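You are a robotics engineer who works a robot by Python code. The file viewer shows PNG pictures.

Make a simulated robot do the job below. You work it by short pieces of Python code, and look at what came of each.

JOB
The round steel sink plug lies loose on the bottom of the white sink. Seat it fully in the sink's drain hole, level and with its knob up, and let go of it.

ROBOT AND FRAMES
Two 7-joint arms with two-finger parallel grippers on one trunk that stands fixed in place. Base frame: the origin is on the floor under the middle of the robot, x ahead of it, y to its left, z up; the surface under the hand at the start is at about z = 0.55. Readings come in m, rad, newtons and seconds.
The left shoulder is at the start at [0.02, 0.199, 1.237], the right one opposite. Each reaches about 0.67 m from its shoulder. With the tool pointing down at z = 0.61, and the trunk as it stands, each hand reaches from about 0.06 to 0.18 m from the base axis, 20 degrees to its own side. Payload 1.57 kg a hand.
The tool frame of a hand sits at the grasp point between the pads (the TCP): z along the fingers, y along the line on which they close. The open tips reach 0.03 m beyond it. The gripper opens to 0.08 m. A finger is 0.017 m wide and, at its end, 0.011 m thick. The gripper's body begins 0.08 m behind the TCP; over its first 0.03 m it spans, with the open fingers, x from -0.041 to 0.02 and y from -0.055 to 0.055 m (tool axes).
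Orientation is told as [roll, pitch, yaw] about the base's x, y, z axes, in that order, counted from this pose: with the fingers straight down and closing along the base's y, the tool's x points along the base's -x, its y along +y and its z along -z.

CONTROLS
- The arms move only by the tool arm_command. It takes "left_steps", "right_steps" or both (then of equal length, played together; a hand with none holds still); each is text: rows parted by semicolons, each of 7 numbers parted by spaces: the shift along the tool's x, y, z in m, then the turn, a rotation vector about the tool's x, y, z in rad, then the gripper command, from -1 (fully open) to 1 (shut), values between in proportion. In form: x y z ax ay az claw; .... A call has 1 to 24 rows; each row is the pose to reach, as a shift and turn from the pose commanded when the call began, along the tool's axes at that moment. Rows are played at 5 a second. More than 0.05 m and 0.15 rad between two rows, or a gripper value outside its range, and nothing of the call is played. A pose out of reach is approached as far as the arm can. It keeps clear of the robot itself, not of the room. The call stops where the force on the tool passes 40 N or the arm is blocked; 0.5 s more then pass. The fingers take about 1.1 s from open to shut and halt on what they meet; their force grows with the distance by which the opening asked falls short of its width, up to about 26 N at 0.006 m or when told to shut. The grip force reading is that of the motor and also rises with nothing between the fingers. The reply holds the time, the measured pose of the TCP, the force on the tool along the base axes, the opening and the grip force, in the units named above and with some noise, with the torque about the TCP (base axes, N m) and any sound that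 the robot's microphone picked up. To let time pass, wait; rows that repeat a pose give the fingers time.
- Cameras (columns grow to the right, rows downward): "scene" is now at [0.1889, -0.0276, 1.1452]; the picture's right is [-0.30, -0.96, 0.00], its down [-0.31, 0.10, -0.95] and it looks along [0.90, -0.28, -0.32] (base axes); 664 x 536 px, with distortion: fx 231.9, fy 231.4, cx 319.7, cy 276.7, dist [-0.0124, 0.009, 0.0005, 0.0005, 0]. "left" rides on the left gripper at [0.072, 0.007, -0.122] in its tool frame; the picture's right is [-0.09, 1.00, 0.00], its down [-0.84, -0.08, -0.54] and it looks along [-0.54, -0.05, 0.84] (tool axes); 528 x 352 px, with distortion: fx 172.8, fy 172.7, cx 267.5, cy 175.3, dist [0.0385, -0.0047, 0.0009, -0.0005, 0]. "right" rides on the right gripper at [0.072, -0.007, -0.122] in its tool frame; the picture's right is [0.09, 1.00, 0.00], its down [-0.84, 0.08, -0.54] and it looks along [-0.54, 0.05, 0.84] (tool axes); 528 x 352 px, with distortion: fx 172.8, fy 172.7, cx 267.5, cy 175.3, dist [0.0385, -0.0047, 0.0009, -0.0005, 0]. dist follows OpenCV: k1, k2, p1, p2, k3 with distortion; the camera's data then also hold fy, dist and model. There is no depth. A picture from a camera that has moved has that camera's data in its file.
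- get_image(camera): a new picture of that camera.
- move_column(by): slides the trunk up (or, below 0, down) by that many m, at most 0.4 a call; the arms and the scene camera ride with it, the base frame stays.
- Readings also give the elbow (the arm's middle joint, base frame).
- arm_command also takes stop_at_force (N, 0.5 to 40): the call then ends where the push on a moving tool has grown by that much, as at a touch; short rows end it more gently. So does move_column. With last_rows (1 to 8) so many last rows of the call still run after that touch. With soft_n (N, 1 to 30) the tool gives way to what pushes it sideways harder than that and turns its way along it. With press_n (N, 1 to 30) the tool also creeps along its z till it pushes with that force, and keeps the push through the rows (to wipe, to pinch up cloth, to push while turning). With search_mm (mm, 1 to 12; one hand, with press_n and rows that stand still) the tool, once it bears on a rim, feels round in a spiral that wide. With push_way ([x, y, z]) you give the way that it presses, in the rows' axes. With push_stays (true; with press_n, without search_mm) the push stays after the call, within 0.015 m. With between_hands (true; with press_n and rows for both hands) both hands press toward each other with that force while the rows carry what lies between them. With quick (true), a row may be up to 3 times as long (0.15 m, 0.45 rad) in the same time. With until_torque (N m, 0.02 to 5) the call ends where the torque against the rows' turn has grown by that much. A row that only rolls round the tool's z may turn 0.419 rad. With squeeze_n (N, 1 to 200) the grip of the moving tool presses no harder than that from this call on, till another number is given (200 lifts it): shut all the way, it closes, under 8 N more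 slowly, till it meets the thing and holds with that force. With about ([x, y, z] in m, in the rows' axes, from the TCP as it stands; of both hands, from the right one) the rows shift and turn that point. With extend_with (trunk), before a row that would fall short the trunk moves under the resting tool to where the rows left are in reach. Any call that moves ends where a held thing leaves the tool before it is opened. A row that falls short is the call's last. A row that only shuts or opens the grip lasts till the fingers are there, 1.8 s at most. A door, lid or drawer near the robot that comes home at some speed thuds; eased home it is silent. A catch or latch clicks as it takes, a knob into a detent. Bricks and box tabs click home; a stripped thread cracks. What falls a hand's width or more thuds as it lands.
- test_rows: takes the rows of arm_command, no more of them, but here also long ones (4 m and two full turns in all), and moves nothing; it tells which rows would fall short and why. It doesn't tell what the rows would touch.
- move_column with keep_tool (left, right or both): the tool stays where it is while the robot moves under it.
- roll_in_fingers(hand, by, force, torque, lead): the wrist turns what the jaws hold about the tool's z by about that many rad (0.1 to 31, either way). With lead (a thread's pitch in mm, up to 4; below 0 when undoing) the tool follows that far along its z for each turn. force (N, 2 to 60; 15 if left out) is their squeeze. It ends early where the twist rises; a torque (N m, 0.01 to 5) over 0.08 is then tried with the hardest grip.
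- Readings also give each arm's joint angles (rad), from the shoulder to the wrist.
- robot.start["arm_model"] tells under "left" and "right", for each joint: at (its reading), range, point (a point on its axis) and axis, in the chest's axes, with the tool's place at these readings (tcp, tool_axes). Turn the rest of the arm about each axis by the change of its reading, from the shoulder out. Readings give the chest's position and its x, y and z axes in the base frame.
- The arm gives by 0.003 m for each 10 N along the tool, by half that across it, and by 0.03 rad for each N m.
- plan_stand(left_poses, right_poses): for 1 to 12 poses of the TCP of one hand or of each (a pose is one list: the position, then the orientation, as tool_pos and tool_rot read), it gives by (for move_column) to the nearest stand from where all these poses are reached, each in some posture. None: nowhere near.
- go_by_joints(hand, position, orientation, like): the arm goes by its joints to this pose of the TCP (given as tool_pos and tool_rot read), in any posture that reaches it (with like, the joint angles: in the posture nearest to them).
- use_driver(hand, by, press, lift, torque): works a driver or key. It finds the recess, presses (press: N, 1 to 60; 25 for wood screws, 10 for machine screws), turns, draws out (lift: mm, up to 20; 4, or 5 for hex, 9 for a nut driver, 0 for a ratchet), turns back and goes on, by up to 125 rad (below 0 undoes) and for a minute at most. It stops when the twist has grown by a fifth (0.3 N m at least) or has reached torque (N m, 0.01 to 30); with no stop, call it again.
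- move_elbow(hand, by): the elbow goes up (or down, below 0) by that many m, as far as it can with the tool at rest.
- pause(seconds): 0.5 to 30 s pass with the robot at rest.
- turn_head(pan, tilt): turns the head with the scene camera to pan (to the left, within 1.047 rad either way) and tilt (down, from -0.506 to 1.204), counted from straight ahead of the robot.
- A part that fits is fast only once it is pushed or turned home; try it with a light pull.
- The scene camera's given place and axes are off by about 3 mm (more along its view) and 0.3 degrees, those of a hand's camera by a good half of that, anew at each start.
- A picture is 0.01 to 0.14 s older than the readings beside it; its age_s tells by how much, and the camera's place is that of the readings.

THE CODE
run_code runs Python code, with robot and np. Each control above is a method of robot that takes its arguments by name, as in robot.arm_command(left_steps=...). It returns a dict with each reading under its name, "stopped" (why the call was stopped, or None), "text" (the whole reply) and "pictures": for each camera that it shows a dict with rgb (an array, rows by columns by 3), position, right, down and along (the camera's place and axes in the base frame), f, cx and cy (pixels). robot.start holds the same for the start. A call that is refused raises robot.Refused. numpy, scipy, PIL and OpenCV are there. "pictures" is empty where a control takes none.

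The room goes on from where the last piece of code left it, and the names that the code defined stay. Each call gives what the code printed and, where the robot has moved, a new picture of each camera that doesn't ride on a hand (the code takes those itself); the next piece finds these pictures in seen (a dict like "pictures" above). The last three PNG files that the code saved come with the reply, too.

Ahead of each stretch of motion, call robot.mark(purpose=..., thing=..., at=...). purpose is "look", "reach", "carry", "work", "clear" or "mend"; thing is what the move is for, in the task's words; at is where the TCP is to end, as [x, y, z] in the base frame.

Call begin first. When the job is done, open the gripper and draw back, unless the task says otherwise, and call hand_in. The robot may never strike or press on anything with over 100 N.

Request:
begin()

```text
The code runs in /workdir/runs/start0.
time_s: 0.0
left_tool_pos: [0.2372, -0.0425, 0.9499]
left_tool_rot: [0.0, 0.0, 0.001]
left_wrist_force: [1.1, -0.6, 0.3]
left_wrist_torque: [0.03, -0.01, 0.01]
left_opening: 0.0802
left_finger_force: 0.0
left_joint angles: [0.822, -0.054, -1.19, 1.754, 0.827, -2.011, 1.485]
left_elbow: [0.199, 0.1656, 1.0808]
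right_tool_pos: [0.2008, -0.2837, 0.8569]
right_tool_rot: [-0.001, -0.001, 0.001]
right_wrist_force: [0.0, 0.5, 0.0]
right_wrist_torque: [0.0, -0.02, -0.03]
right_opening: 0.0798
right_finger_force: 0.1
right_joint angles: [-0.25, 0.995, -0.243, 2.166, 0.82, -1.506, 0.616]
right_elbow: [0.0111, -0.3936, 1.0987]
trunk travel left (down, up): [-0.612, 0.628]
chest position: [-0.0006, -0.0002, 1.2367]
chest axes: [[1.0, 0.0, 0.0], [0.0, 1.0, 0.0], [0.0, 0.0, 1.0]]
head pan, tilt: [-0.3, 0.33]
at 0 s; pictures: scene
```

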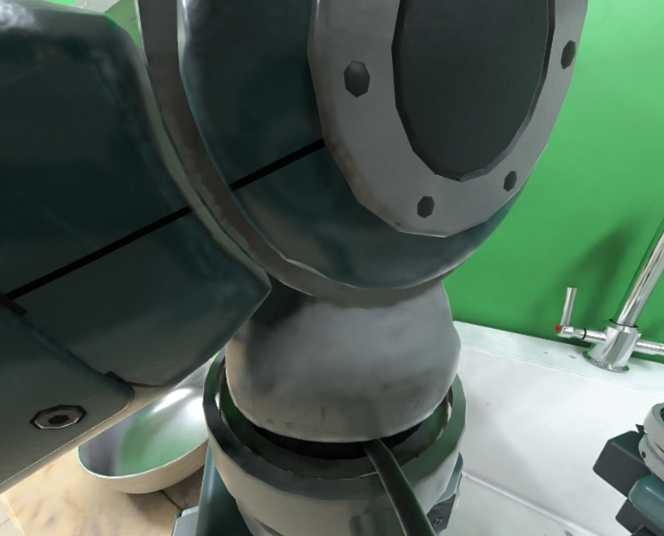

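```python
from PIL import Image
import cv2, json
print({k:(v if k not in('pictures','text') else None) for k,v in robot.start.items()})
def grab(c,name=None,s=2):
    r=robot.get_image(camera=c)
    p=r['pictures'][c]
    im=Image.fromarray(p['rgb']); im=im.resize((im.width*s,im.height*s),Image.LANCZOS); im.save((name or c)+'.png')
    return p
pl=grab('left');pr=grab('right')
for p in (pl,pr): print({k:v for k,v in p.items() if k!='rgb'})
```

```text
{'stopped': None, 'text': None, 'time_s': 0.0, 'left_tool_pos': [0.2372, -0.0425, 0.9499], 'left_tool_rot': [0.0, 0.0, 0.001], 'left_wrist_force': [1.1, -0.6, 0.3], 'left_wrist_torque': [0.03, -0.01, 0.01], 'left_opening': 0.0802, 'left_finger_force': 0.0, 'left_joint angles': [0.822, -0.054, -1.19, 1.754, 0.827, -2.011, 1.485], 'left_elbow': [0.199, 0.1656, 1.0808], 'right_tool_pos': [0.2008, -0.2837, 0.8569], 'right_tool_rot': [-0.001, -0.001, 0.001], 'right_wrist_force': [0.0, 0.5, 0.0], 'right_wrist_torque': [0.0, -0.02, -0.03], 'right_opening': 0.0798, 'right_finger_force': 0.1, 'right_joint angles': [-0.25, 0.995, -0.243, 2.166, 0.82, -1.506, 0.616], 'right_elbow': [0.0111, -0.3936, 1.0987], 'trunk travel left (down, up)': [-0.612, 0.628], 'chest position': [-0.0006, -0.0002, 1.2367], 'chest axes': [[1.0, 0.0, 0.0], [0.0, 1.0, 0.0], [0.0, 0.0, 1.0]], 'head pan, tilt': [-0.3, 0.33], 'pictures': None, 'arm_model': {'left': {'at': [0.82135, -0.0548, -1.19119, 1.75475, 0.82711, -2.0101, 1.4844], 'range': [[-1.15192, 2.96706], [-0.40143, 2.56563], [-2.56563, 2.56563], [0.03491, 2.51327], [-2.86234, 2.86234], [-2.00713, 2.00713], [-3.00197, 3.00197]], 'point': [[0.02, 0.1378, 0.0], [0.02, 0.1989, 0.0], [0.0725, 0.195, -0.0488], [0.2005, 0.1616, -0.1547], [0.2259, 0.092, -0.1407], [0.2376, -0.0434, -0.0769], [0.2376, -0.0434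, -0.1319]], 'axis': [[0.0, -1.0, 0.0], [0.6812, 0.0, 0.7321], [-0.731, 0.0547, 0.6802], [-0.6475, -0.37, -0.6662], [-0.0779, 0.9017, -0.4252], [-0.9963, -0.0861, 0.0], [0.0, -0.0001, 1.0]], 'slides': [False, False, False, False, False, False, False], 'tcp': [0.2376, -0.0434, -0.2869], 'tool_axes': [[-1.0, 0.0002, 0.0], [0.0002, 1.0, 0.0001], [0.0, 0.0001, -1.0]]}, 'right': {'at': [-0.24993, 0.99536, -0.2419, 2.16613, 0.81978, -1.50692, 0.61662], 'range': [[-1.15192, 2.96706], [-0.40143, 2.56563], [-2.56563, 2.56563], [0.03491, 2.51327], [-2.86234, 2.86234], [-2.00713, 2.00713], [-3.00197, 3.00197]], 'point': [[0.02, -0.1378, 0.0], [0.02, -0.1989, 0.0], [0.0103, -0.2591, -0.0378], [0.0112, -0.3962, -0.1375], [0.0788, -0.3716, -0.1599], [0.2009, -0.2848, -0.1696], [0.2009, -0.2848, -0.2246]], 'axis': [[0.0, -1.0, 0.0], [-0.9689, 0.0, 0.2473], [-0.1346, -0.8389, -0.5273], [0.4336, -0.5284, 0.7299], [0.8132, 0.5784, -0.0644], [0.5797, -0.8148, 0.0007], [-0.0001, -0.0009, -1.0]], 'slides': [False, False, False, False, False, False, False], 'tcp': [0.2009, -0.2849, -0.3796], 'tool_axes': [[-1.0, -0.0018, 0.0001], [-0.0018, 1.0, -0.0009], [-0.0001, -0.0009, -1.0]]}}}
{'position': array([ 0.1663, -0.037 ,  1.0719]), 'right': array([ 9.320e-02,  9.956e-01, -3.000e-04]), 'down': array([ 0.8371, -0.0782,  0.5414]), 'along': array([ 0.539 , -0.0508, -0.8408]), 'f': 172.8, 'cx': 267.5, 'cy': 175.3, 'fy': 172.7, 'dist': array([ 0.0385, -0.0047,  0.0009, -0.0005,  0.    ]), 'model': 'radial', 'age_s': 0.025}
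{'position': array([ 0.1281, -0.2911,  0.9794]), 'right': array([-9.420e-02,  9.956e-01, -4.000e-04]), 'down': array([0.8361, 0.0794, 0.5428]), 'along': array([ 0.5405,  0.0507, -0.8399]), 'f': 172.8, 'cx': 267.5, 'cy': 175.3, 'fy': 172.7, 'dist': array([ 0.0385, -0.0047,  0.0009, -0.0005,  0.    ]), 'model': 'radial', 'age_s': 0.018}
at 0 s; pictures: left.png, right.png
```

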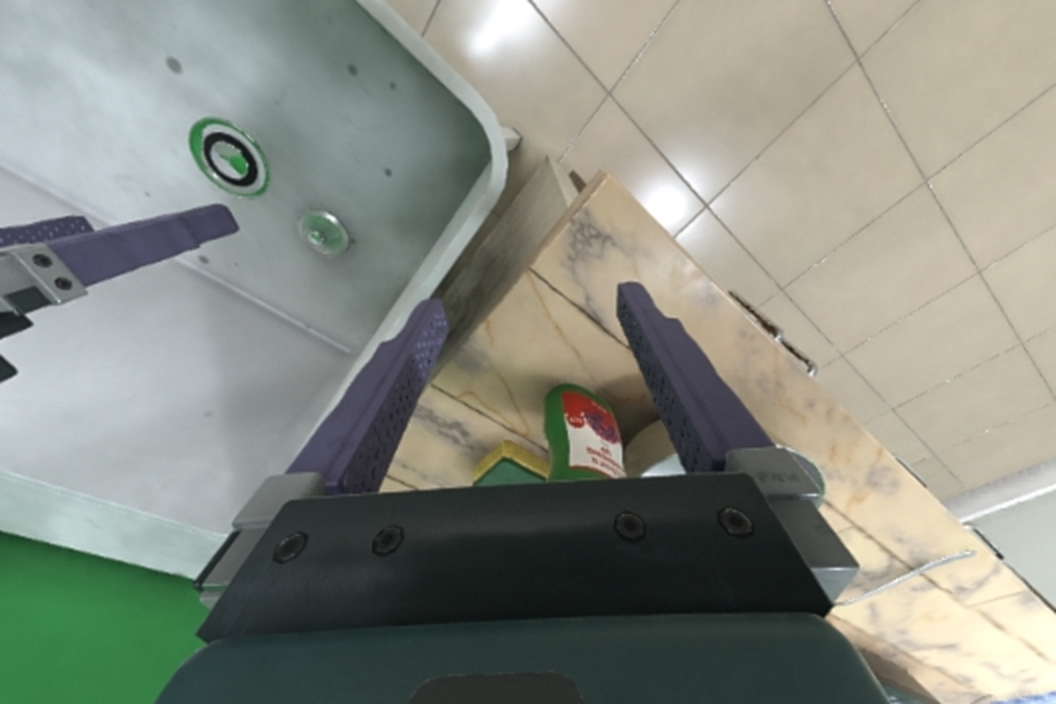

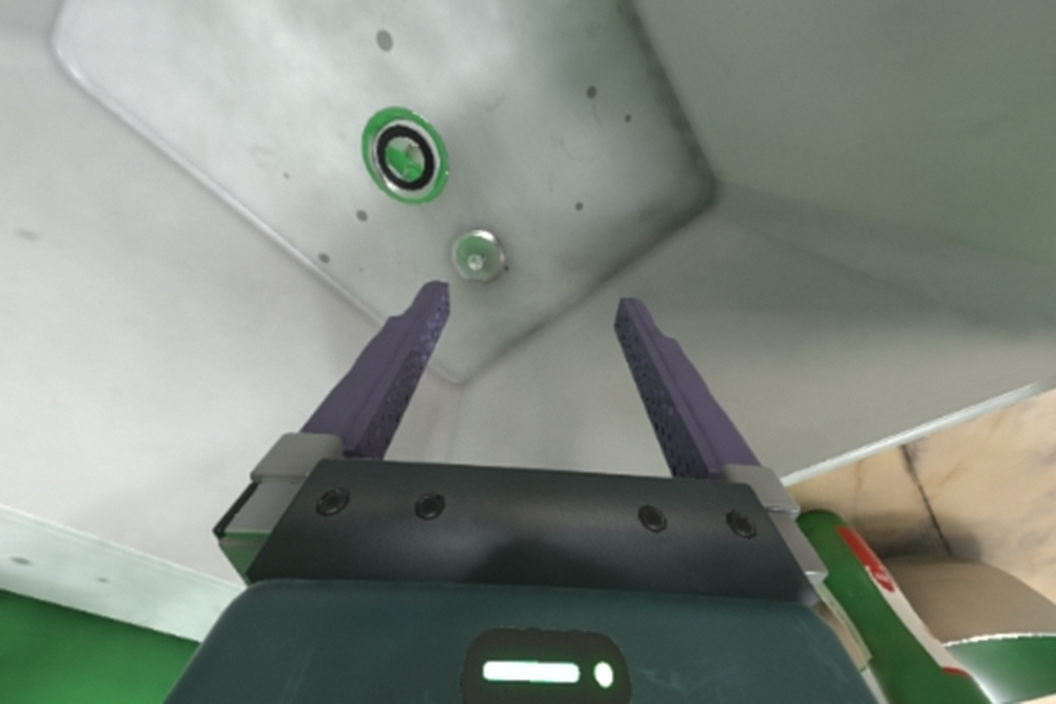

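```python
def ray(p,u,v):
    K=np.array([[p['f'],0,p['cx']],[0,p.get('fy',p['f']),p['cy']],[0,0,1.]])
    n=cv2.undistortPoints(np.array([[[u,v]]],float),K,np.array(p['dist'],float))[0,0]
    d=n[0]*np.array(p['right'])+n[1]*np.array(p['down'])+np.array(p['along'])
    return np.array(p['position'],float),d/np.linalg.norm(d)
def proj(p,X):
    X=np.atleast_2d(X)-np.array(p['position'])
    c=np.stack([X@np.array(p['right']),X@np.array(p['down']),X@np.array(p['along'])],1)
    K=np.array([[p['f'],0,p['cx']],[0,p.get('fy',p['f']),p['cy']],[0,0,1.]])
    return cv2.projectPoints(c,np.zeros(3),np.zeros(3),K,np.array(p['dist'],float))[0][:,0]
def tri(*rs):
    A=np.zeros((3,3));b=np.zeros(3)
    for o,d in rs:
        M=np.eye(3)-np.outer(d,d);A+=M;b+=M@o
    X=np.linalg.solve(A,b)
    return X,[np.linalg.norm(np.cross(X-o,d)) for o,d in rs]
def onz(p,u,v,z):
    o,d=ray(p,u,v);return o+d*(z-o[2])/d[2]
def crop(p,u0,v0,u1,v1,name,s=8):
    im=Image.fromarray(p['rgb']).crop((u0,v0,u1,v1));im=im.resize((im.width*s,im.height*s),Image.BICUBIC);im.save(name+'.png')
crop(pl,80,45,190,140,'a',9);crop(pr,170,45,270,150,'b',9)
h=lambda u,v:((u-.5)/2,(v-.5)/2)
for n,a,b in [('plug',(323,232),(479,255)),('drain',(229,157),(405,155)),('spot',(174,65),(385,41)),('spot',(352,70),(591,92)),('spot',(392,86),(627,118)),('spot',(388,172),(579,206)),('spot',(204,260),(323,258)),('corner',(355,353),(458,383))]:
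    print(n,tri(ray(pl,*h(*a)),ray(pr,*h(*b))))
```

```text
plug (array([ 0.26445499, -0.34722099,  0.56376798]), [np.float64(0.0003865523553828662), np.float64(0.0003865523553827783)])
drain (array([ 0.16772701, -0.42397024,  0.56176882]), [np.float64(0.00024150450395673365), np.float64(0.00024150450395673086)])
spot (array([ 0.08044761, -0.42999933,  0.56348637]), [np.float64(0.0005700138726682167), np.float64(0.000570013872668216)])
spot (array([ 0.0971512 , -0.24028719,  0.55795627]), [np.float64(0.00022909318585866823), np.float64(0.00022909318585867276)])
spot (array([ 0.11416035, -0.20041963,  0.5565905 ]), [np.float64(0.0001005968396608966), np.float64(0.00010059683966090118)])
spot (array([ 0.19938135, -0.23479232,  0.55673722]), [np.float64(0.0001484143893130339), np.float64(0.0001484143893129598)])
spot (array([ 0.2897098 , -0.53648682,  0.55902945]), [np.float64(0.001221466826083571), np.float64(0.0012214668260835202)])
corner (array([ 0.4642567 , -0.37795692,  0.56548814]), [np.float64(0.0012630050059269325), np.float64(0.0012630050059268387)])
at 0 s; pictures: a.png, b.png
```

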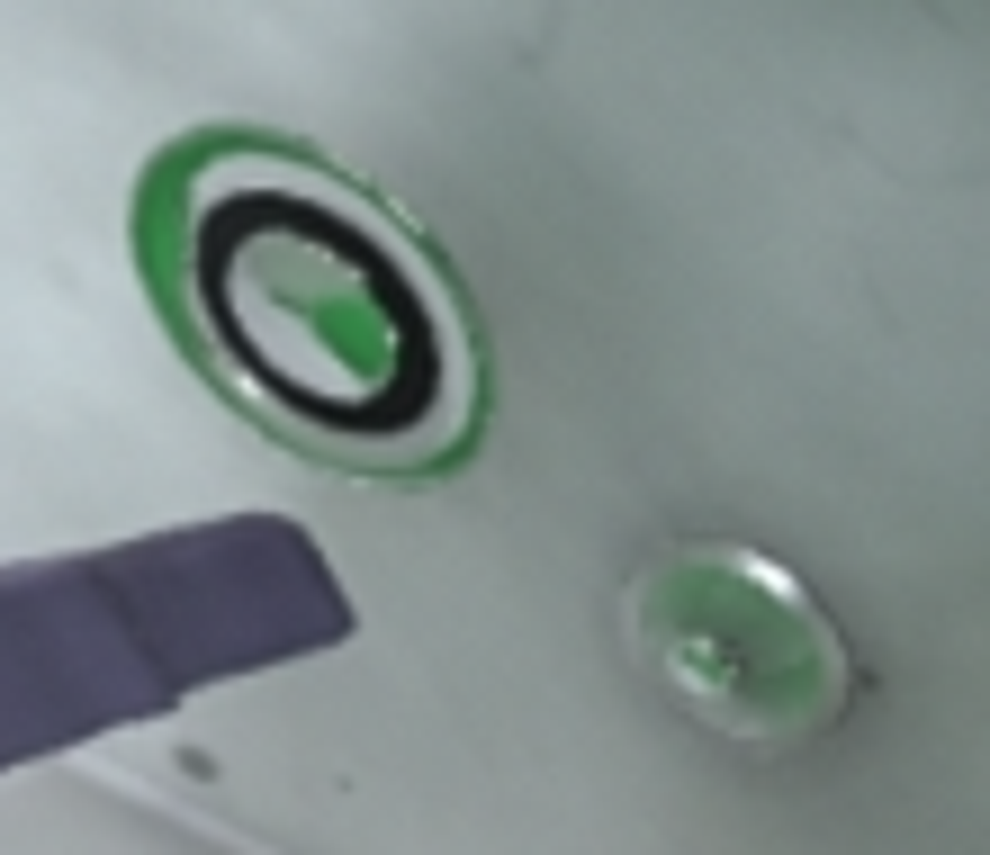

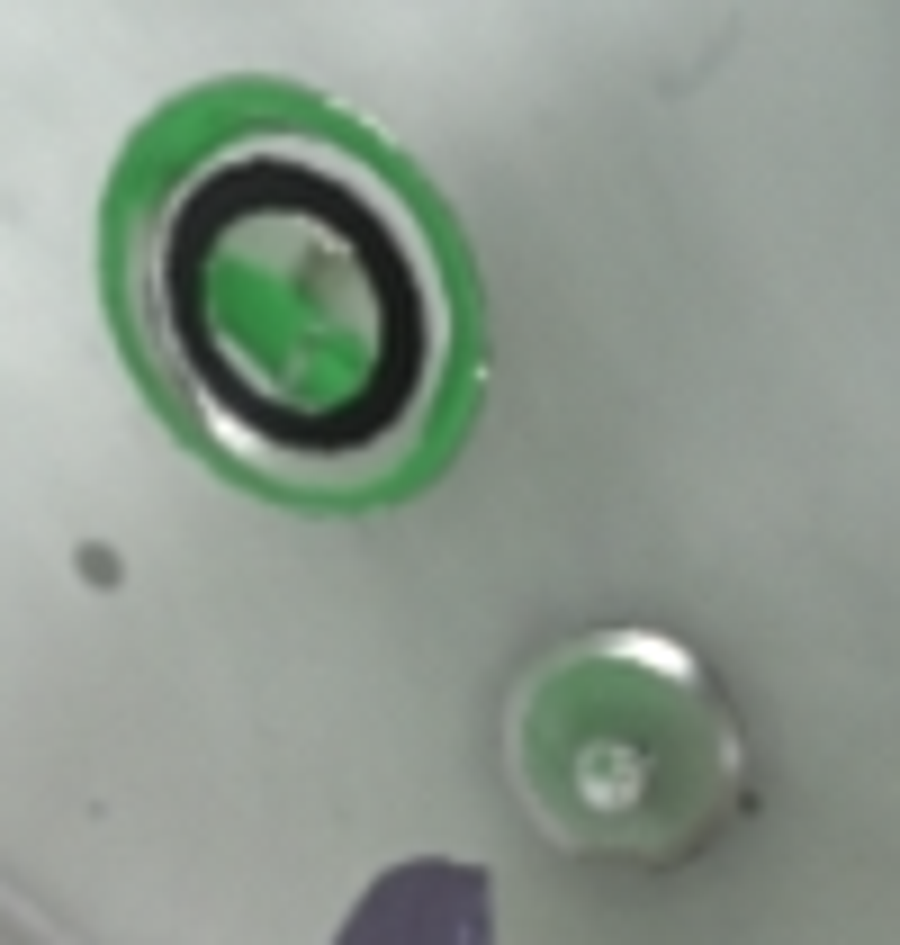

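```python
def avg(c,n=8):
    ps=[robot.get_image(camera=c)['pictures'][c] for i in range(n)]
    p=dict(ps[0]);p['rgb']=np.mean([q['rgb'].astype(float) for q in ps],0).round().astype(np.uint8)
    for k in('position','right','down','along'): p[k]=np.mean([q[k] for q in ps],0)
    return p
pl=avg('left');pr=avg('right');ps0=avg('scene',2)
def top(p,c,z,half,n=800):
    g=np.linspace(half,-half,n)
    X,Y=np.meshgrid(c[0]+g,c[1]+g,indexing='ij')
    P=np.stack([X.ravel(),Y.ravel(),np.full(X.size,z)],1)
    uv=proj(p,P).reshape(n,n,2).astype(np.float32)
    bad=((P-p['position'])@p['along']/np.linalg.norm(P-p['position'],axis=1)<0.42).reshape(n,n)
    uv[bad]=-10
    return cv2.remap(p['rgb'],uv[...,0],uv[...,1],cv2.INTER_CUBIC)
Image.fromarray(np.hstack([top(pl,(.215,-.385),.56,.1,700),top(pr,(.215,-.385),.56,.1,700)])).save('a.png')
kn=tri(ray(pl,80+703/9-.5,45+664/9-.5),ray(pr,170+610/9-.5,45+775/9-.5));print('knob',kn)
for yaw in (0,-.4,-.8,.4):
    print(yaw,robot.plan_stand(right_poses=[[.2645,-.347,.595,0,0,yaw],[.168,-.424,.585,0,0,yaw],[.2645,-.347,.65,0,0,yaw]])['text'])
Image.fromarray(pl['rgb']).resize((1584,1056),Image.BICUBIC).save('b.png')
Image.fromarray(pr['rgb']).resize((1584,1056),Image.BICUBIC).save('c.png')
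```

```text
knob (array([ 0.26700511, -0.34940275,  0.58105716]), [np.float64(0.00018469118218819138), np.float64(0.0001846911821881284)])
0 by: -0.2
-0.4 by: -0.2
-0.8 by: -0.2
0.4 by: -0.2
at 0 s; pictures: scene, a.png, b.png, c.png
```

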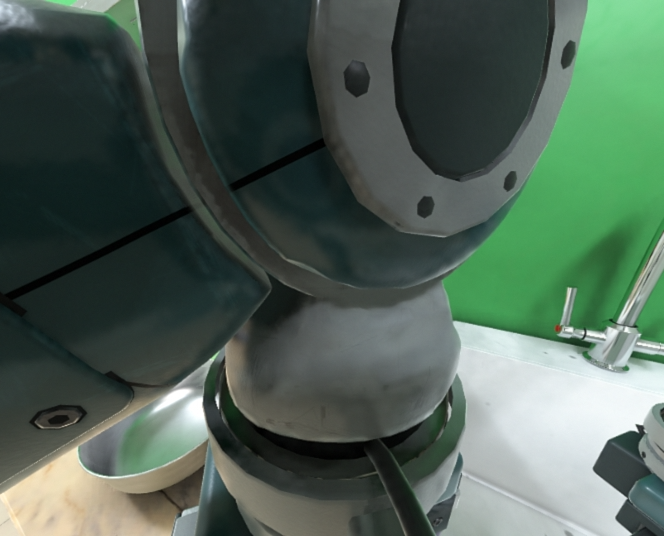

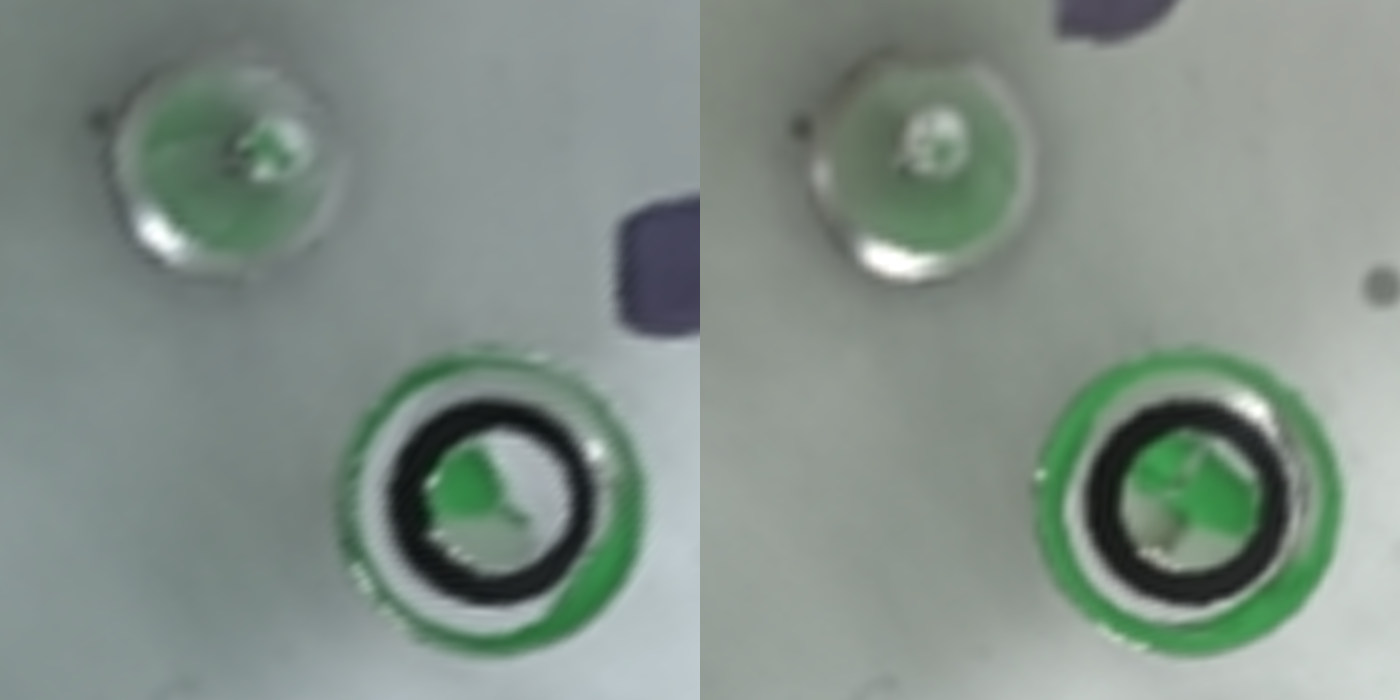

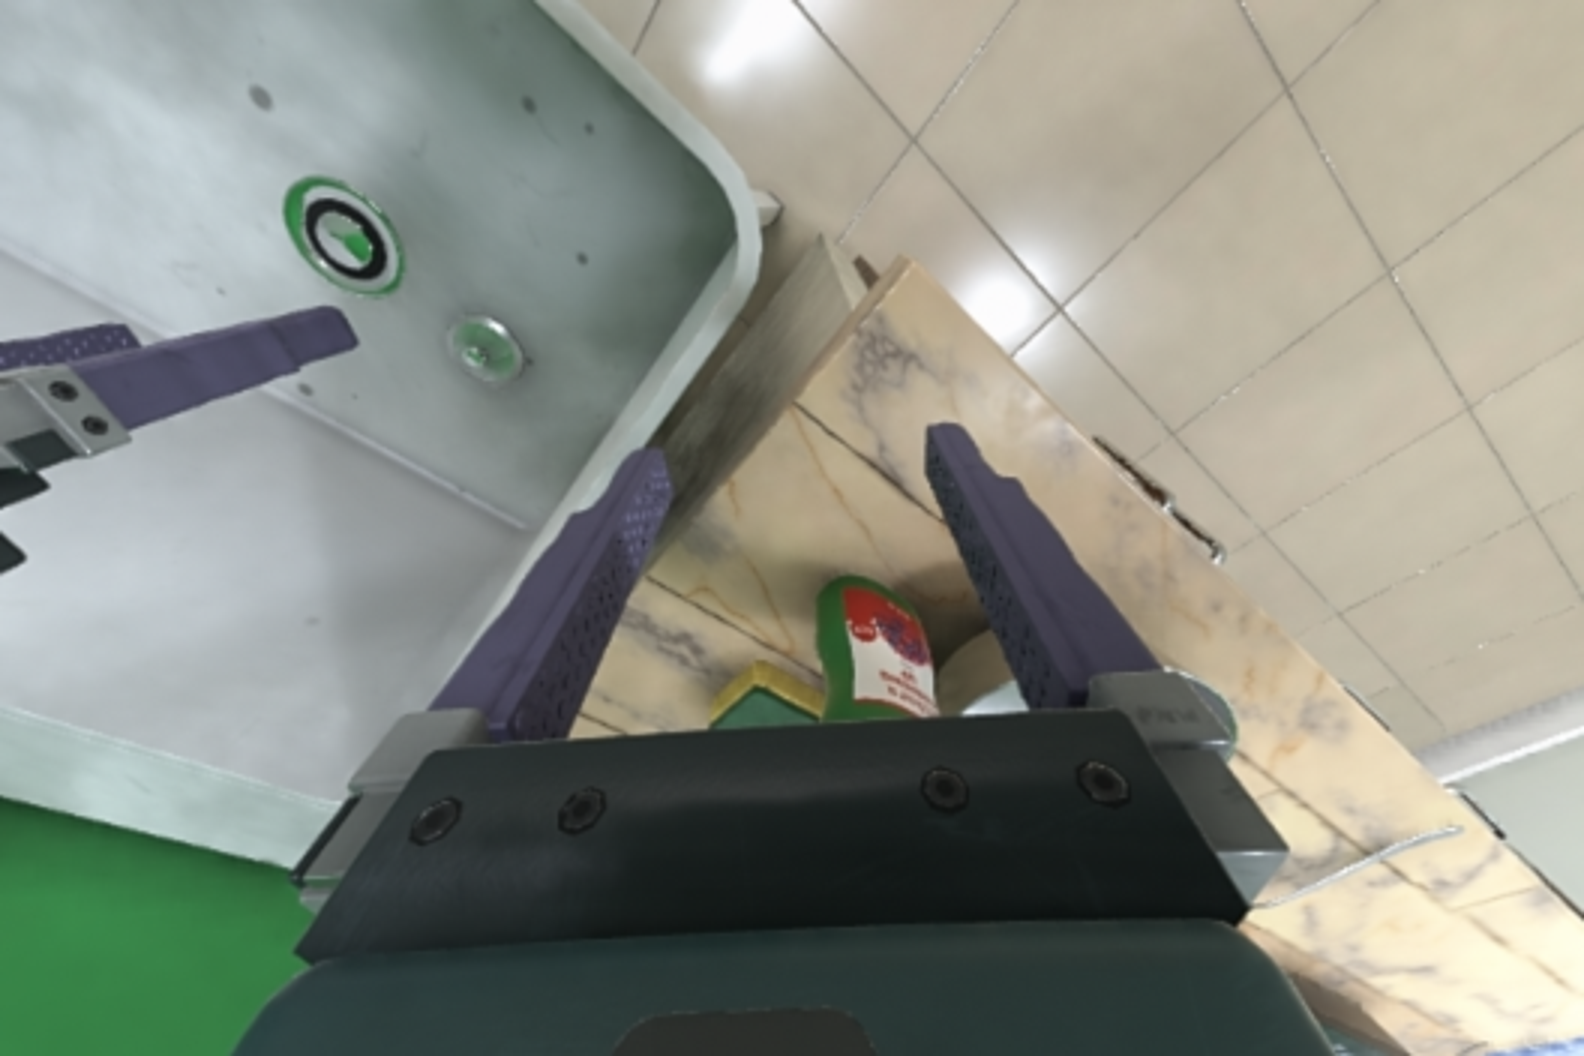

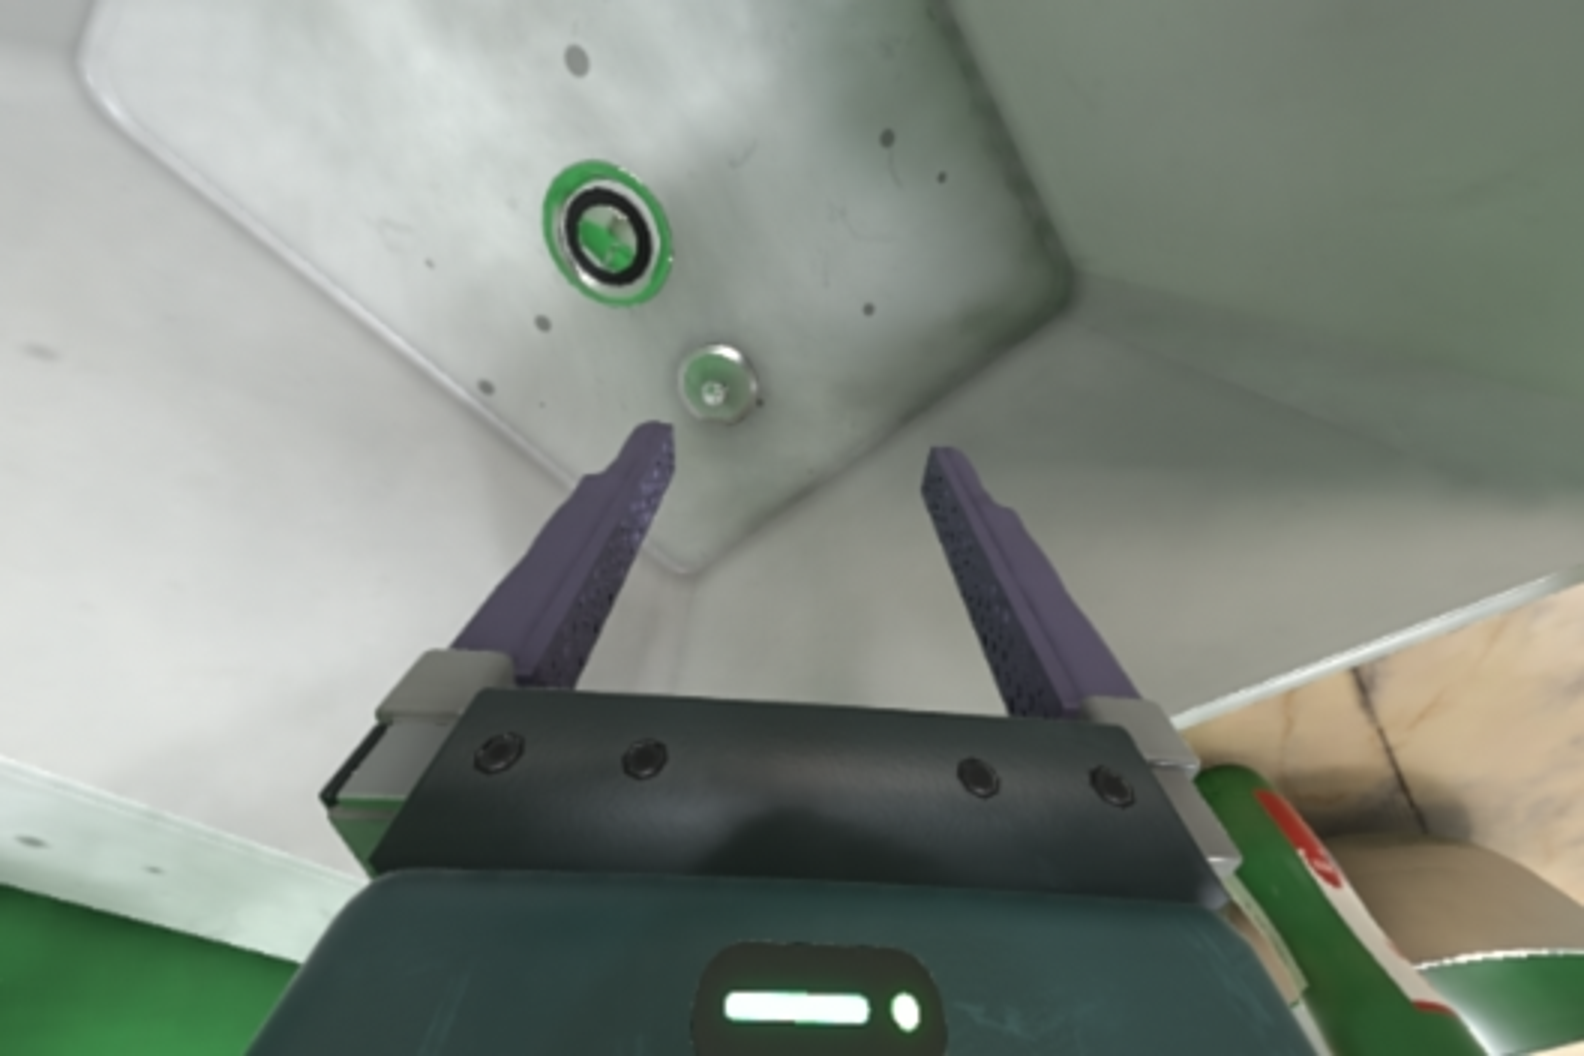

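```python
t=lambda u,v:((u+.5)/3-.5,(v+.5)/3-.5)
def plane(p,a,b):
    o,d1=ray(p,*a);_,d2=ray(p,*b);n=np.cross(d1,d2);return o,n/np.linalg.norm(n)
def hit(p,uv,pl_):
    o,d=ray(p,*uv);return o+d*((pl_[0]-o)@pl_[1])/(d@pl_[1])
np.set_printoptions(precision=4,suppress=True)
P=plane(pr,t(1175,730),t(1584,585));print('side rim',hit(pl,t(745,305),P),hit(pl,t(650,440),P))
P=plane(pr,t(0,757),t(360,877));print('back rim',hit(pl,t(0,708),P),hit(pl,t(340,800),P))
print('counter crack',tri(ray(pl,*t(795,403)),ray(pr,*t(1352,668))))
P=plane(pr,t(1352,668),t(1425,830));print('crack',hit(pl,t(795,403),P),hit(pl,t(940,520),P))
print('bottle base',tri(ray(pl,*t(850,577)),ray(pr,*t(1215,768))))
print('label dot',tri(ray(pl,*t(863,629)),ray(pr,*t(1326,868))))
for z in (.78,.8,.82):
    print(z,[onz(pl,*t(*a),z) for a in [(535,0),(575,0),(700,165),(735,230),(760,230),(745,305),(650,440)]])
print('floor corners',[onz(pr,*t(*a),.557) for a in [(80,65),(690,575),(1075,285),(940,0)]])
for z in (.7,.75,.8): print('counter corner',onz(pl,*t(903,256),z))
print(robot.plan_stand(right_poses=[[.2645,-.347,.6,0,0,0]])['text'],robot.plan_stand(right_poses=[[.168,-.424,.59,0,0,0]])['text'])
print(robot.plan_stand(left_poses=[[.2372,-.0425,.95,0,0,0]],right_poses=[[.2645,-.347,.6,0,0,0]])['text'])
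```

```text
side rim [ 0.2004 -0.0626  0.8598] [ 0.2514 -0.1128  0.8587]
back rim [ 0.4256 -0.6213  0.8177] [ 0.5316 -0.4294  0.8382]
counter crack (array([ 0.2622, -0.0528,  0.8254]), [np.float64(0.010159596275451382), np.float64(0.010159596275451457)])
crack [ 0.2606 -0.0505  0.8009] [0.3412 0.0301 0.8033]
bottle base (array([ 0.3883, -0.0265,  0.7951]), [np.float64(0.0011830011031281164), np.float64(0.001183001103128138)])
label dot (array([ 0.3762, -0.0224,  0.8542]), [np.float64(0.0014190962117288871), np.float64(0.001419096211728901)])
0.78 [array([ 0.0965, -0.1371,  0.78  ]), array([ 0.0977, -0.1214,  0.78  ]), array([ 0.1532, -0.0833,  0.78  ]), array([ 0.1796, -0.0717,  0.78  ]), array([ 0.1807, -0.0596,  0.78  ]), array([ 0.2132, -0.0722,  0.78  ]), array([ 0.2828, -0.1408,  0.78  ])]
0.8 [array([ 0.1012, -0.1302,  0.8   ]), array([ 0.1024, -0.1156,  0.8   ]), array([ 0.1541, -0.0801,  0.8   ]), array([ 0.1787, -0.0693,  0.8   ]), array([ 0.1797, -0.0581,  0.8   ]), array([ 0.21  , -0.0698,  0.8   ]), array([ 0.2748, -0.1337,  0.8   ])]
0.82 [array([ 0.106 , -0.1234,  0.82  ]), array([ 0.1071, -0.1098,  0.82  ]), array([ 0.155 , -0.0769,  0.82  ]), array([ 0.1778, -0.0669,  0.82  ]), array([ 0.1787, -0.0565,  0.82  ]), array([ 0.2068, -0.0673,  0.82  ]), array([ 0.2668, -0.1266,  0.82  ])]
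floor corners [array([ 0.1158, -0.7214,  0.557 ]), array([ 0.4697, -0.3763,  0.557 ]), array([ 0.1697, -0.0866,  0.557 ]), array([ 0.0336, -0.2214,  0.557 ])]
counter corner [0.2072 0.0224 0.7   ]
counter corner [0.2017 0.0144 0.75  ]
counter corner [0.1962 0.0064 0.8   ]
by: -0.2 by: -0.2
by: None
at 0 s; pictures: scene
```

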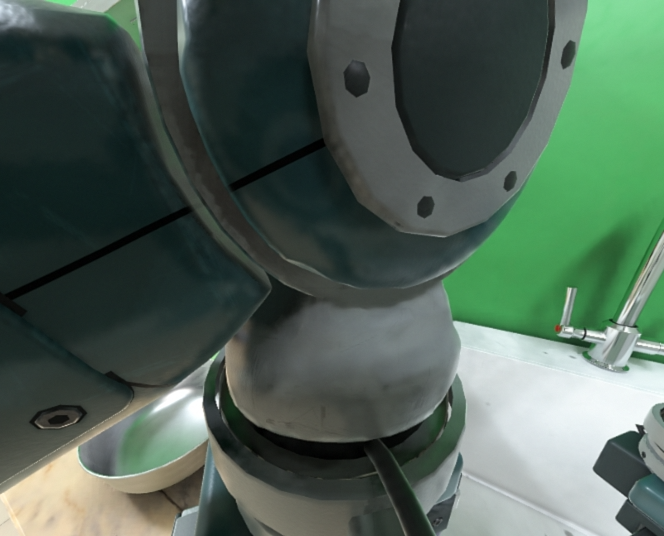

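```python
from scipy.spatial.transform import Rotation as Rot
R0=np.diag([-1.,1,-1])
def Rof(rpy): return Rot.from_euler('xyz',rpy).as_matrix()@R0
def mkrows(p0,rpy0,poses):
    Ra=Rof(rpy0);out=[]
    for p,rpy,g in poses:
        d=Ra.T@(np.array(p)-np.array(p0));a=Rot.from_matrix(Ra.T@Rof(rpy)).as_rotvec()
        out.append(' '.join('%.5f'%x for x in [*d,*a,g]))
    return '; '.join(out)
def line(p0,r0,g0,p1,r1,g1,n):
    o=[]
    for i in range(1,n+1):
        s=i/n;s=s*s*(3-2*s)
        o.append((np.array(p0)*(1-s)+np.array(p1)*s,np.array(r0)*(1-s)+np.array(r1)*s,g0*(1-s)+g1*s))
    return o
S=robot.start
Lrows=mkrows(S['left_tool_pos'],S['left_tool_rot'],line(S['left_tool_pos'],S['left_tool_rot'],-1,[.2,.22,.96],[0,0,.5],-1,11))
print(robot.test_rows(left_steps=Lrows)['text'])
# reach of right hand as if trunk were 0.12 lower
for dz in (.10,.12):
  print(robot.test_rows(right_steps=mkrows(S['right_tool_pos'],S['right_tool_rot'],[([.2655,-.348,.66+dz],[0,0,0],0),([.2655,-.348,.595+dz],[0,0,0],0),([.168,-.424,.63+dz],[0,0,0],0),([.168,-.424,.575+dz],[0,0,0],0)]))['text'])
```

```text
left hand would fall short: row 3, 4, 5, 6, 7, 8, 9, 10, 11 (row 3: the arm would meet the robot's body; short by 0.017 m and 0.035 rad; another posture of the arm reaches the last pose; with extend_with the robot looks for a place from which the rows are in reach)
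every row is in reach
every row is in reach
at 0 s; pictures: scene
```

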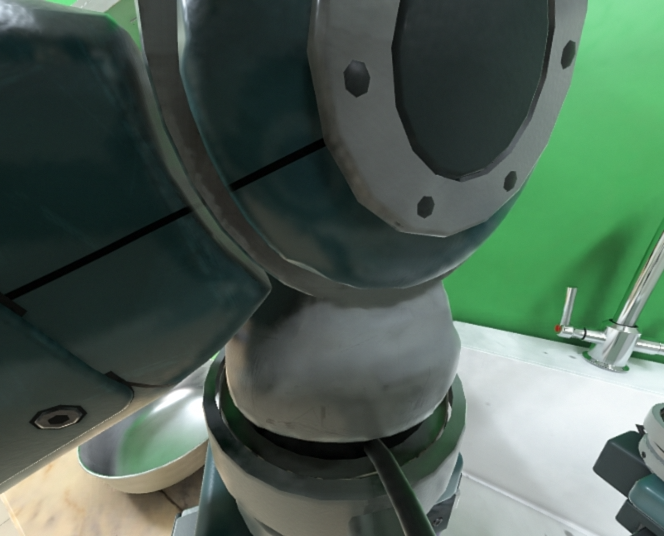

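```python
def bez(P,r0,r1,g0,g1,n):
    P=[np.array(p,float) for p in P];o=[]
    for i in range(1,n+1):
        s=i/n;s=s*s*(3-2*s);Q=P
        while len(Q)>1: Q=[Q[k]*(1-s)+Q[k+1]*s for k in range(len(Q)-1)]
        o.append((Q[0],np.array(r0)*(1-s)+np.array(r1)*s,g0*(1-s)+g1*s))
    return o
p0=S['left_tool_pos'];r0=S['left_tool_rot']
for mid,end,yaw in [([.30,.06,.94],[.22,.24,.95],0),([.30,.06,.94],[.22,.24,.95],.6),([.32,.08,.93],[.22,.26,.94],.6),([.32,.08,.93],[.22,.26,.94],0),([.32,.1,.94],[.2,.30,.95],.8),([.28,.06,.93],[.24,.26,.93],0)]:
    print(mid,end,yaw,robot.test_rows(left_steps=mkrows(p0,r0,bez([p0,mid,end],r0,[0,0,yaw],-1,-1,13)))['text'])
```

```text
[0.3, 0.06, 0.94] [0.22, 0.24, 0.95] 0 every row is in reach
[0.3, 0.06, 0.94] [0.22, 0.24, 0.95] 0.6 every row is in reach
[0.32, 0.08, 0.93] [0.22, 0.26, 0.94] 0.6 every row is in reach
[0.32, 0.08, 0.93] [0.22, 0.26, 0.94] 0 every row is in reach
[0.32, 0.1, 0.94] [0.2, 0.3, 0.95] 0.8 every row is in reach
[0.28, 0.06, 0.93] [0.24, 0.26, 0.93] 0 every row is in reach
at 0 s; pictures: scene
```

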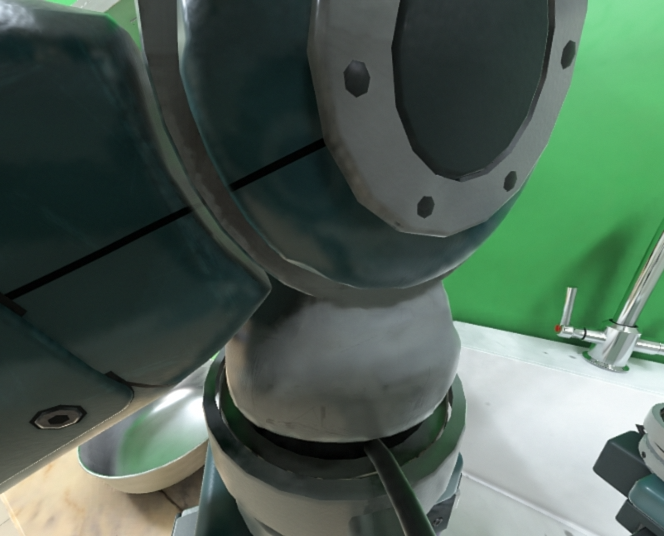

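```python
robot.mark(purpose='clear',thing='left hand away from the sink rim so the trunk can go down',at=[.22,.24,.95])
r=robot.arm_command(left_steps=mkrows(p0,r0,bez([p0,[.30,.06,.94],[.22,.24,.95]],r0,[0,0,0],-1,-1,13)))
print(r['text'])
if r['stopped'] is None:
    robot.mark(purpose='look',thing='sink, tap and plug',at=r['right_tool_pos'])
    r=robot.turn_head(pan=-1.04,tilt=.65);print(r['text'])
    ps=avg('scene',4);print({k:v for k,v in ps.items() if k!='rgb'})
    Image.fromarray(ps['rgb']).resize((1328,1072),Image.BICUBIC).save('a.png')
    pl2=grab('left')
```

```text
time_s: 3.0
left_tool_pos: [0.2206, 0.2383, 0.9501]
left_tool_rot: [-0.002, -0.002, 0.001]
left_wrist_force: [-0.8, 0.5, 0.3]
left_wrist_torque: [0.01, 0.0, -0.04]
left_opening: 0.0802
left_finger_force: 0.1
left_joint angles: [0.888, 1.285, -1.225, 2.389, 1.216, -1.489, 1.086]
left_elbow: [0.0981, 0.422, 1.1868]
right_tool_pos: [0.2007, -0.2836, 0.8569]
right_tool_rot: [0.001, -0.001, 0.001]
right_wrist_force: [0.9, -0.1, -0.3]
right_wrist_torque: [0.0, 0.02, 0.02]
right_opening: 0.0798
right_finger_force: 0.0
right_joint angles: [-0.25, 0.995, -0.243, 2.164, 0.819, -1.506, 0.616]
right_elbow: [0.0118, -0.396, 1.1009]
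left joints allow a turn about the tool's z of: [4.014, -1.92]
trunk travel left (down, up): [-0.612, 0.628]
chest position: [-0.0006, -0.0002, 1.237]
chest axes: [[1.0, 0.0, -0.0001], [0.0, 1.0, 0.0001], [0.0001, -0.0001, 1.0]]
head pan, tilt: [-0.3, 0.33]
time_s: 4.5
left_tool_pos: [0.2207, 0.238, 0.95]
left_tool_rot: [0.0, 0.0, 0.001]
left_wrist_force: [0.0, -0.1, -0.4]
left_wrist_torque: [-0.02, -0.01, 0.02]
left_opening: 0.0802
left_finger_force: 0.0
left_joint angles: [0.888, 1.283, -1.227, 2.388, 1.215, -1.492, 1.087]
left_elbow: [0.099, 0.4201, 1.1887]
right_tool_pos: [0.2008, -0.2836, 0.8569]
right_tool_rot: [-0.001, -0.001, 0.001]
right_wrist_force: [-0.7, -0.3, -0.2]
right_wrist_torque: [0.02, 0.02, 0.03]
right_opening: 0.0798
right_finger_force: 0.0
right_joint angles: [-0.25, 0.995, -0.243, 2.166, 0.819, -1.506, 0.616]
right_elbow: [0.0118, -0.396, 1.1009]
trunk travel left (down, up): [-0.612, 0.628]
chest position: [-0.0006, -0.0002, 1.237]
chest axes: [[1.0, 0.0, 0.0], [0.0, 1.0, 0.0], [0.0, 0.0, 1.0]]
head pan, tilt: [-1.04, 0.649]
{'position': array([ 0.1438, -0.0748,  1.1164]), 'right': array([-0.8622, -0.5065,  0.    ]), 'down': array([-0.3064,  0.5216, -0.7963]), 'along': array([ 0.4033, -0.6866, -0.6049]), 'f': 231.9, 'cx': 319.7, 'cy': 276.7, 'fy': 231.4, 'dist': array([-0.0124,  0.009 ,  0.0005,  0.0005,  0.    ]), 'model': 'radial', 'age_s': 0.05}
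at 4 s; pictures: scene, a.png, left.png
```

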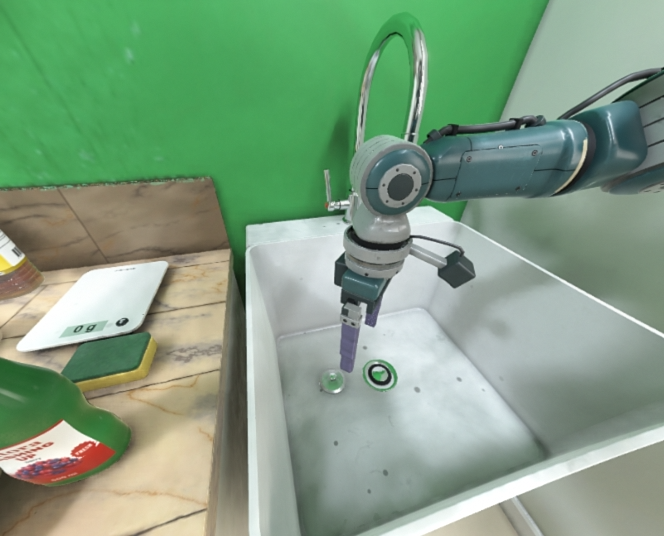

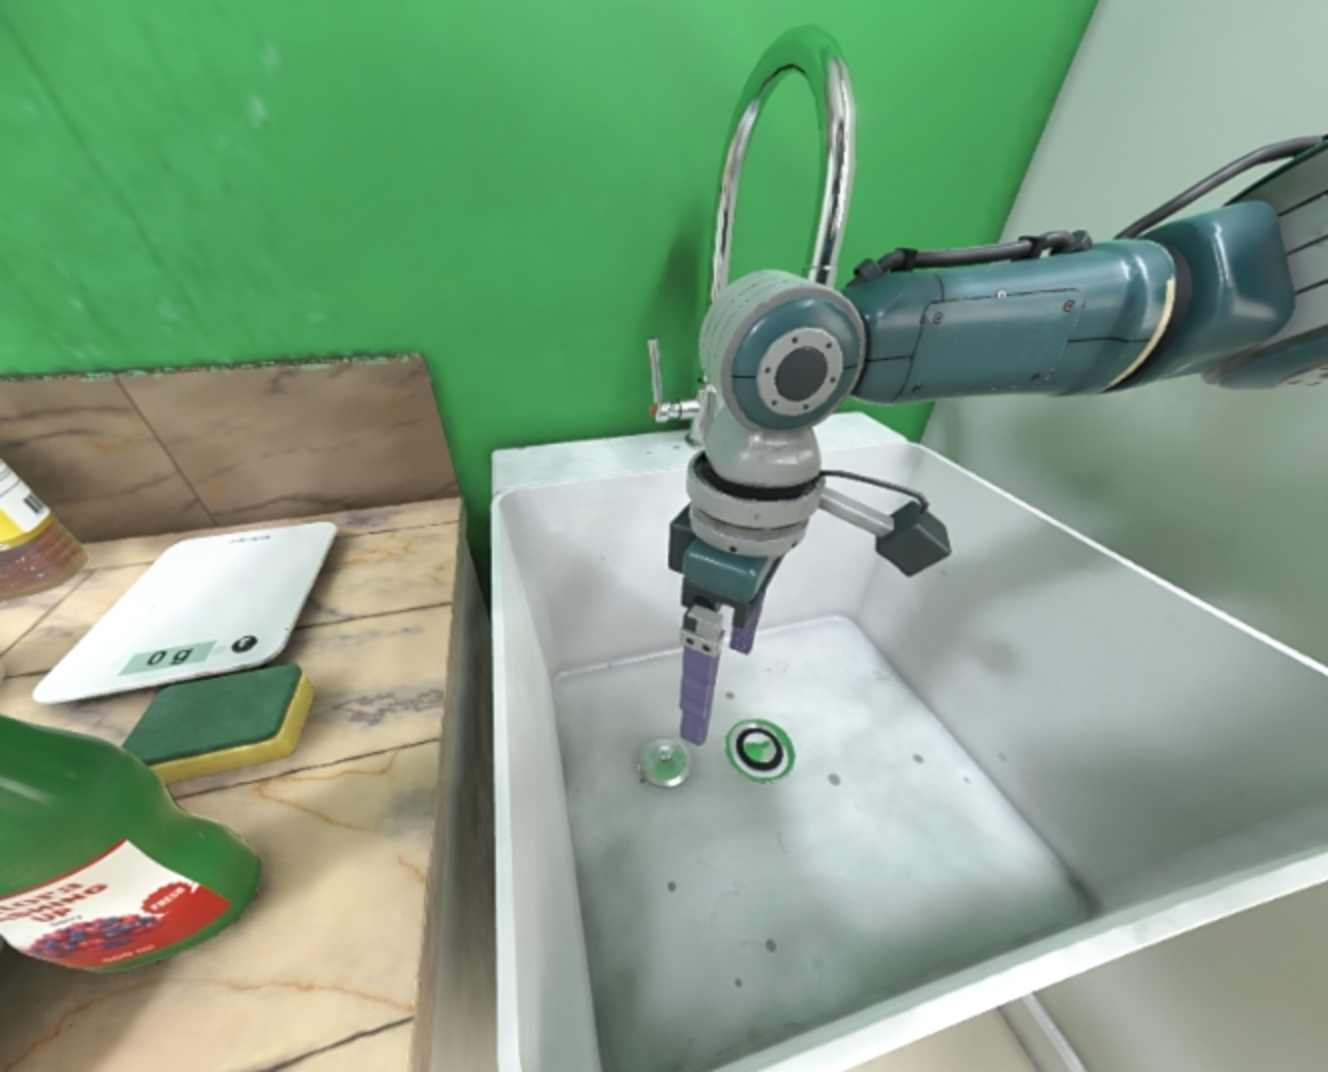

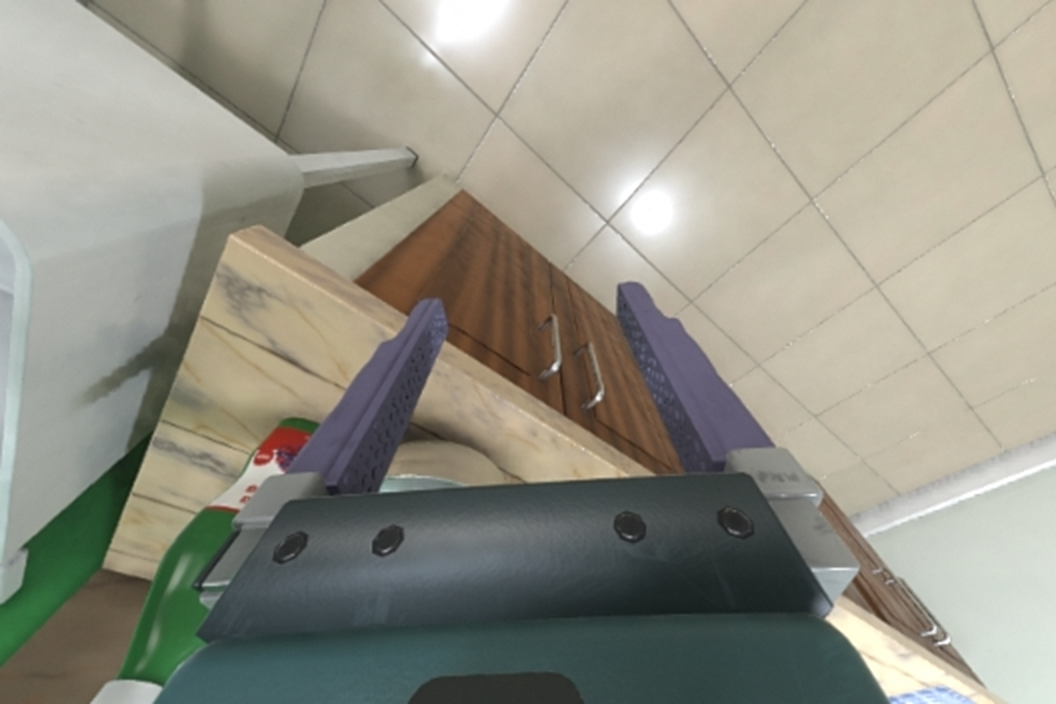

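```python
robot.mark(purpose='reach',thing='sink plug',at=[.266,-.348,.645])
r=robot.move_column(by=-.10);print(r['stopped'],r['right_tool_pos'],r['left_tool_pos'],r['chest position'])
pr1=avg('right',4)
if r['stopped'] is None:
    p0=r['right_tool_pos'];r0=r['right_tool_rot']
    r=robot.arm_command(right_steps=mkrows(p0,r0,bez([p0,[.262,-.344,.71],[.266,-.348,.645]],r0,[0,0,0],-1,-.1,8)))
    print(r['text'])
    pr2=avg('right');ps2=avg('scene')
    Image.fromarray(pr2['rgb']).resize((1584,1056),Image.BICUBIC).save('a.png')
    u,v=proj(ps2,[.22,-.385,.565])[0].astype(int);crop(ps2,u-60,v-45,u+60,v+45,'b',10);print(u-60,v-45)
    u,v=proj(pr2,[.266,-.348,.568])[0].astype(int);crop(pr2,u-45,v-45,u+45,v+45,'c',12);print(u-45,v-45)
```

```text
None [0.2004, -0.2848, 0.7585] [0.2202, 0.2376, 0.8496] [-0.0004, 0.0006, 1.1375]
time_s: 8.3
left_tool_pos: [0.2202, 0.2376, 0.8492]
left_tool_rot: [0.0, 0.0, 0.001]
left_wrist_force: [-0.1, -0.2, -0.8]
left_wrist_torque: [-0.03, 0.02, 0.02]
left_opening: 0.0802
left_finger_force: 0.1
left_joint angles: [0.866, 1.279, -1.201, 2.384, 1.215, -1.497, 1.08]
left_elbow: [0.0957, 0.4182, 1.0829]
right_tool_pos: [0.2666, -0.3477, 0.6439]
right_tool_rot: [0.001, 0.001, 0.002]
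right_wrist_force: [-0.1, 0.0, 0.4]
right_wrist_torque: [0.0, 0.0, -0.01]
right_opening: 0.0458
right_finger_force: 0.0
right_joint angles: [0.133, 0.717, -0.428, 1.244, 0.778, -1.178, 0.089]
right_elbow: [0.0687, -0.3466, 0.9536]
right joints allow a turn about the tool's z of: [4.363, -3.316]
trunk travel left (down, up): [-0.512, 0.728]
chest position: [-0.0004, 0.0006, 1.1375]
chest axes: [[1.0, 0.0, 0.0], [0.0, 1.0, 0.0], [0.0, 0.0, 1.0]]
head pan, tilt: [-1.04, 0.649]
300 309
221 91
at 8 s; pictures: scene, a.png, b.png, c.png
```

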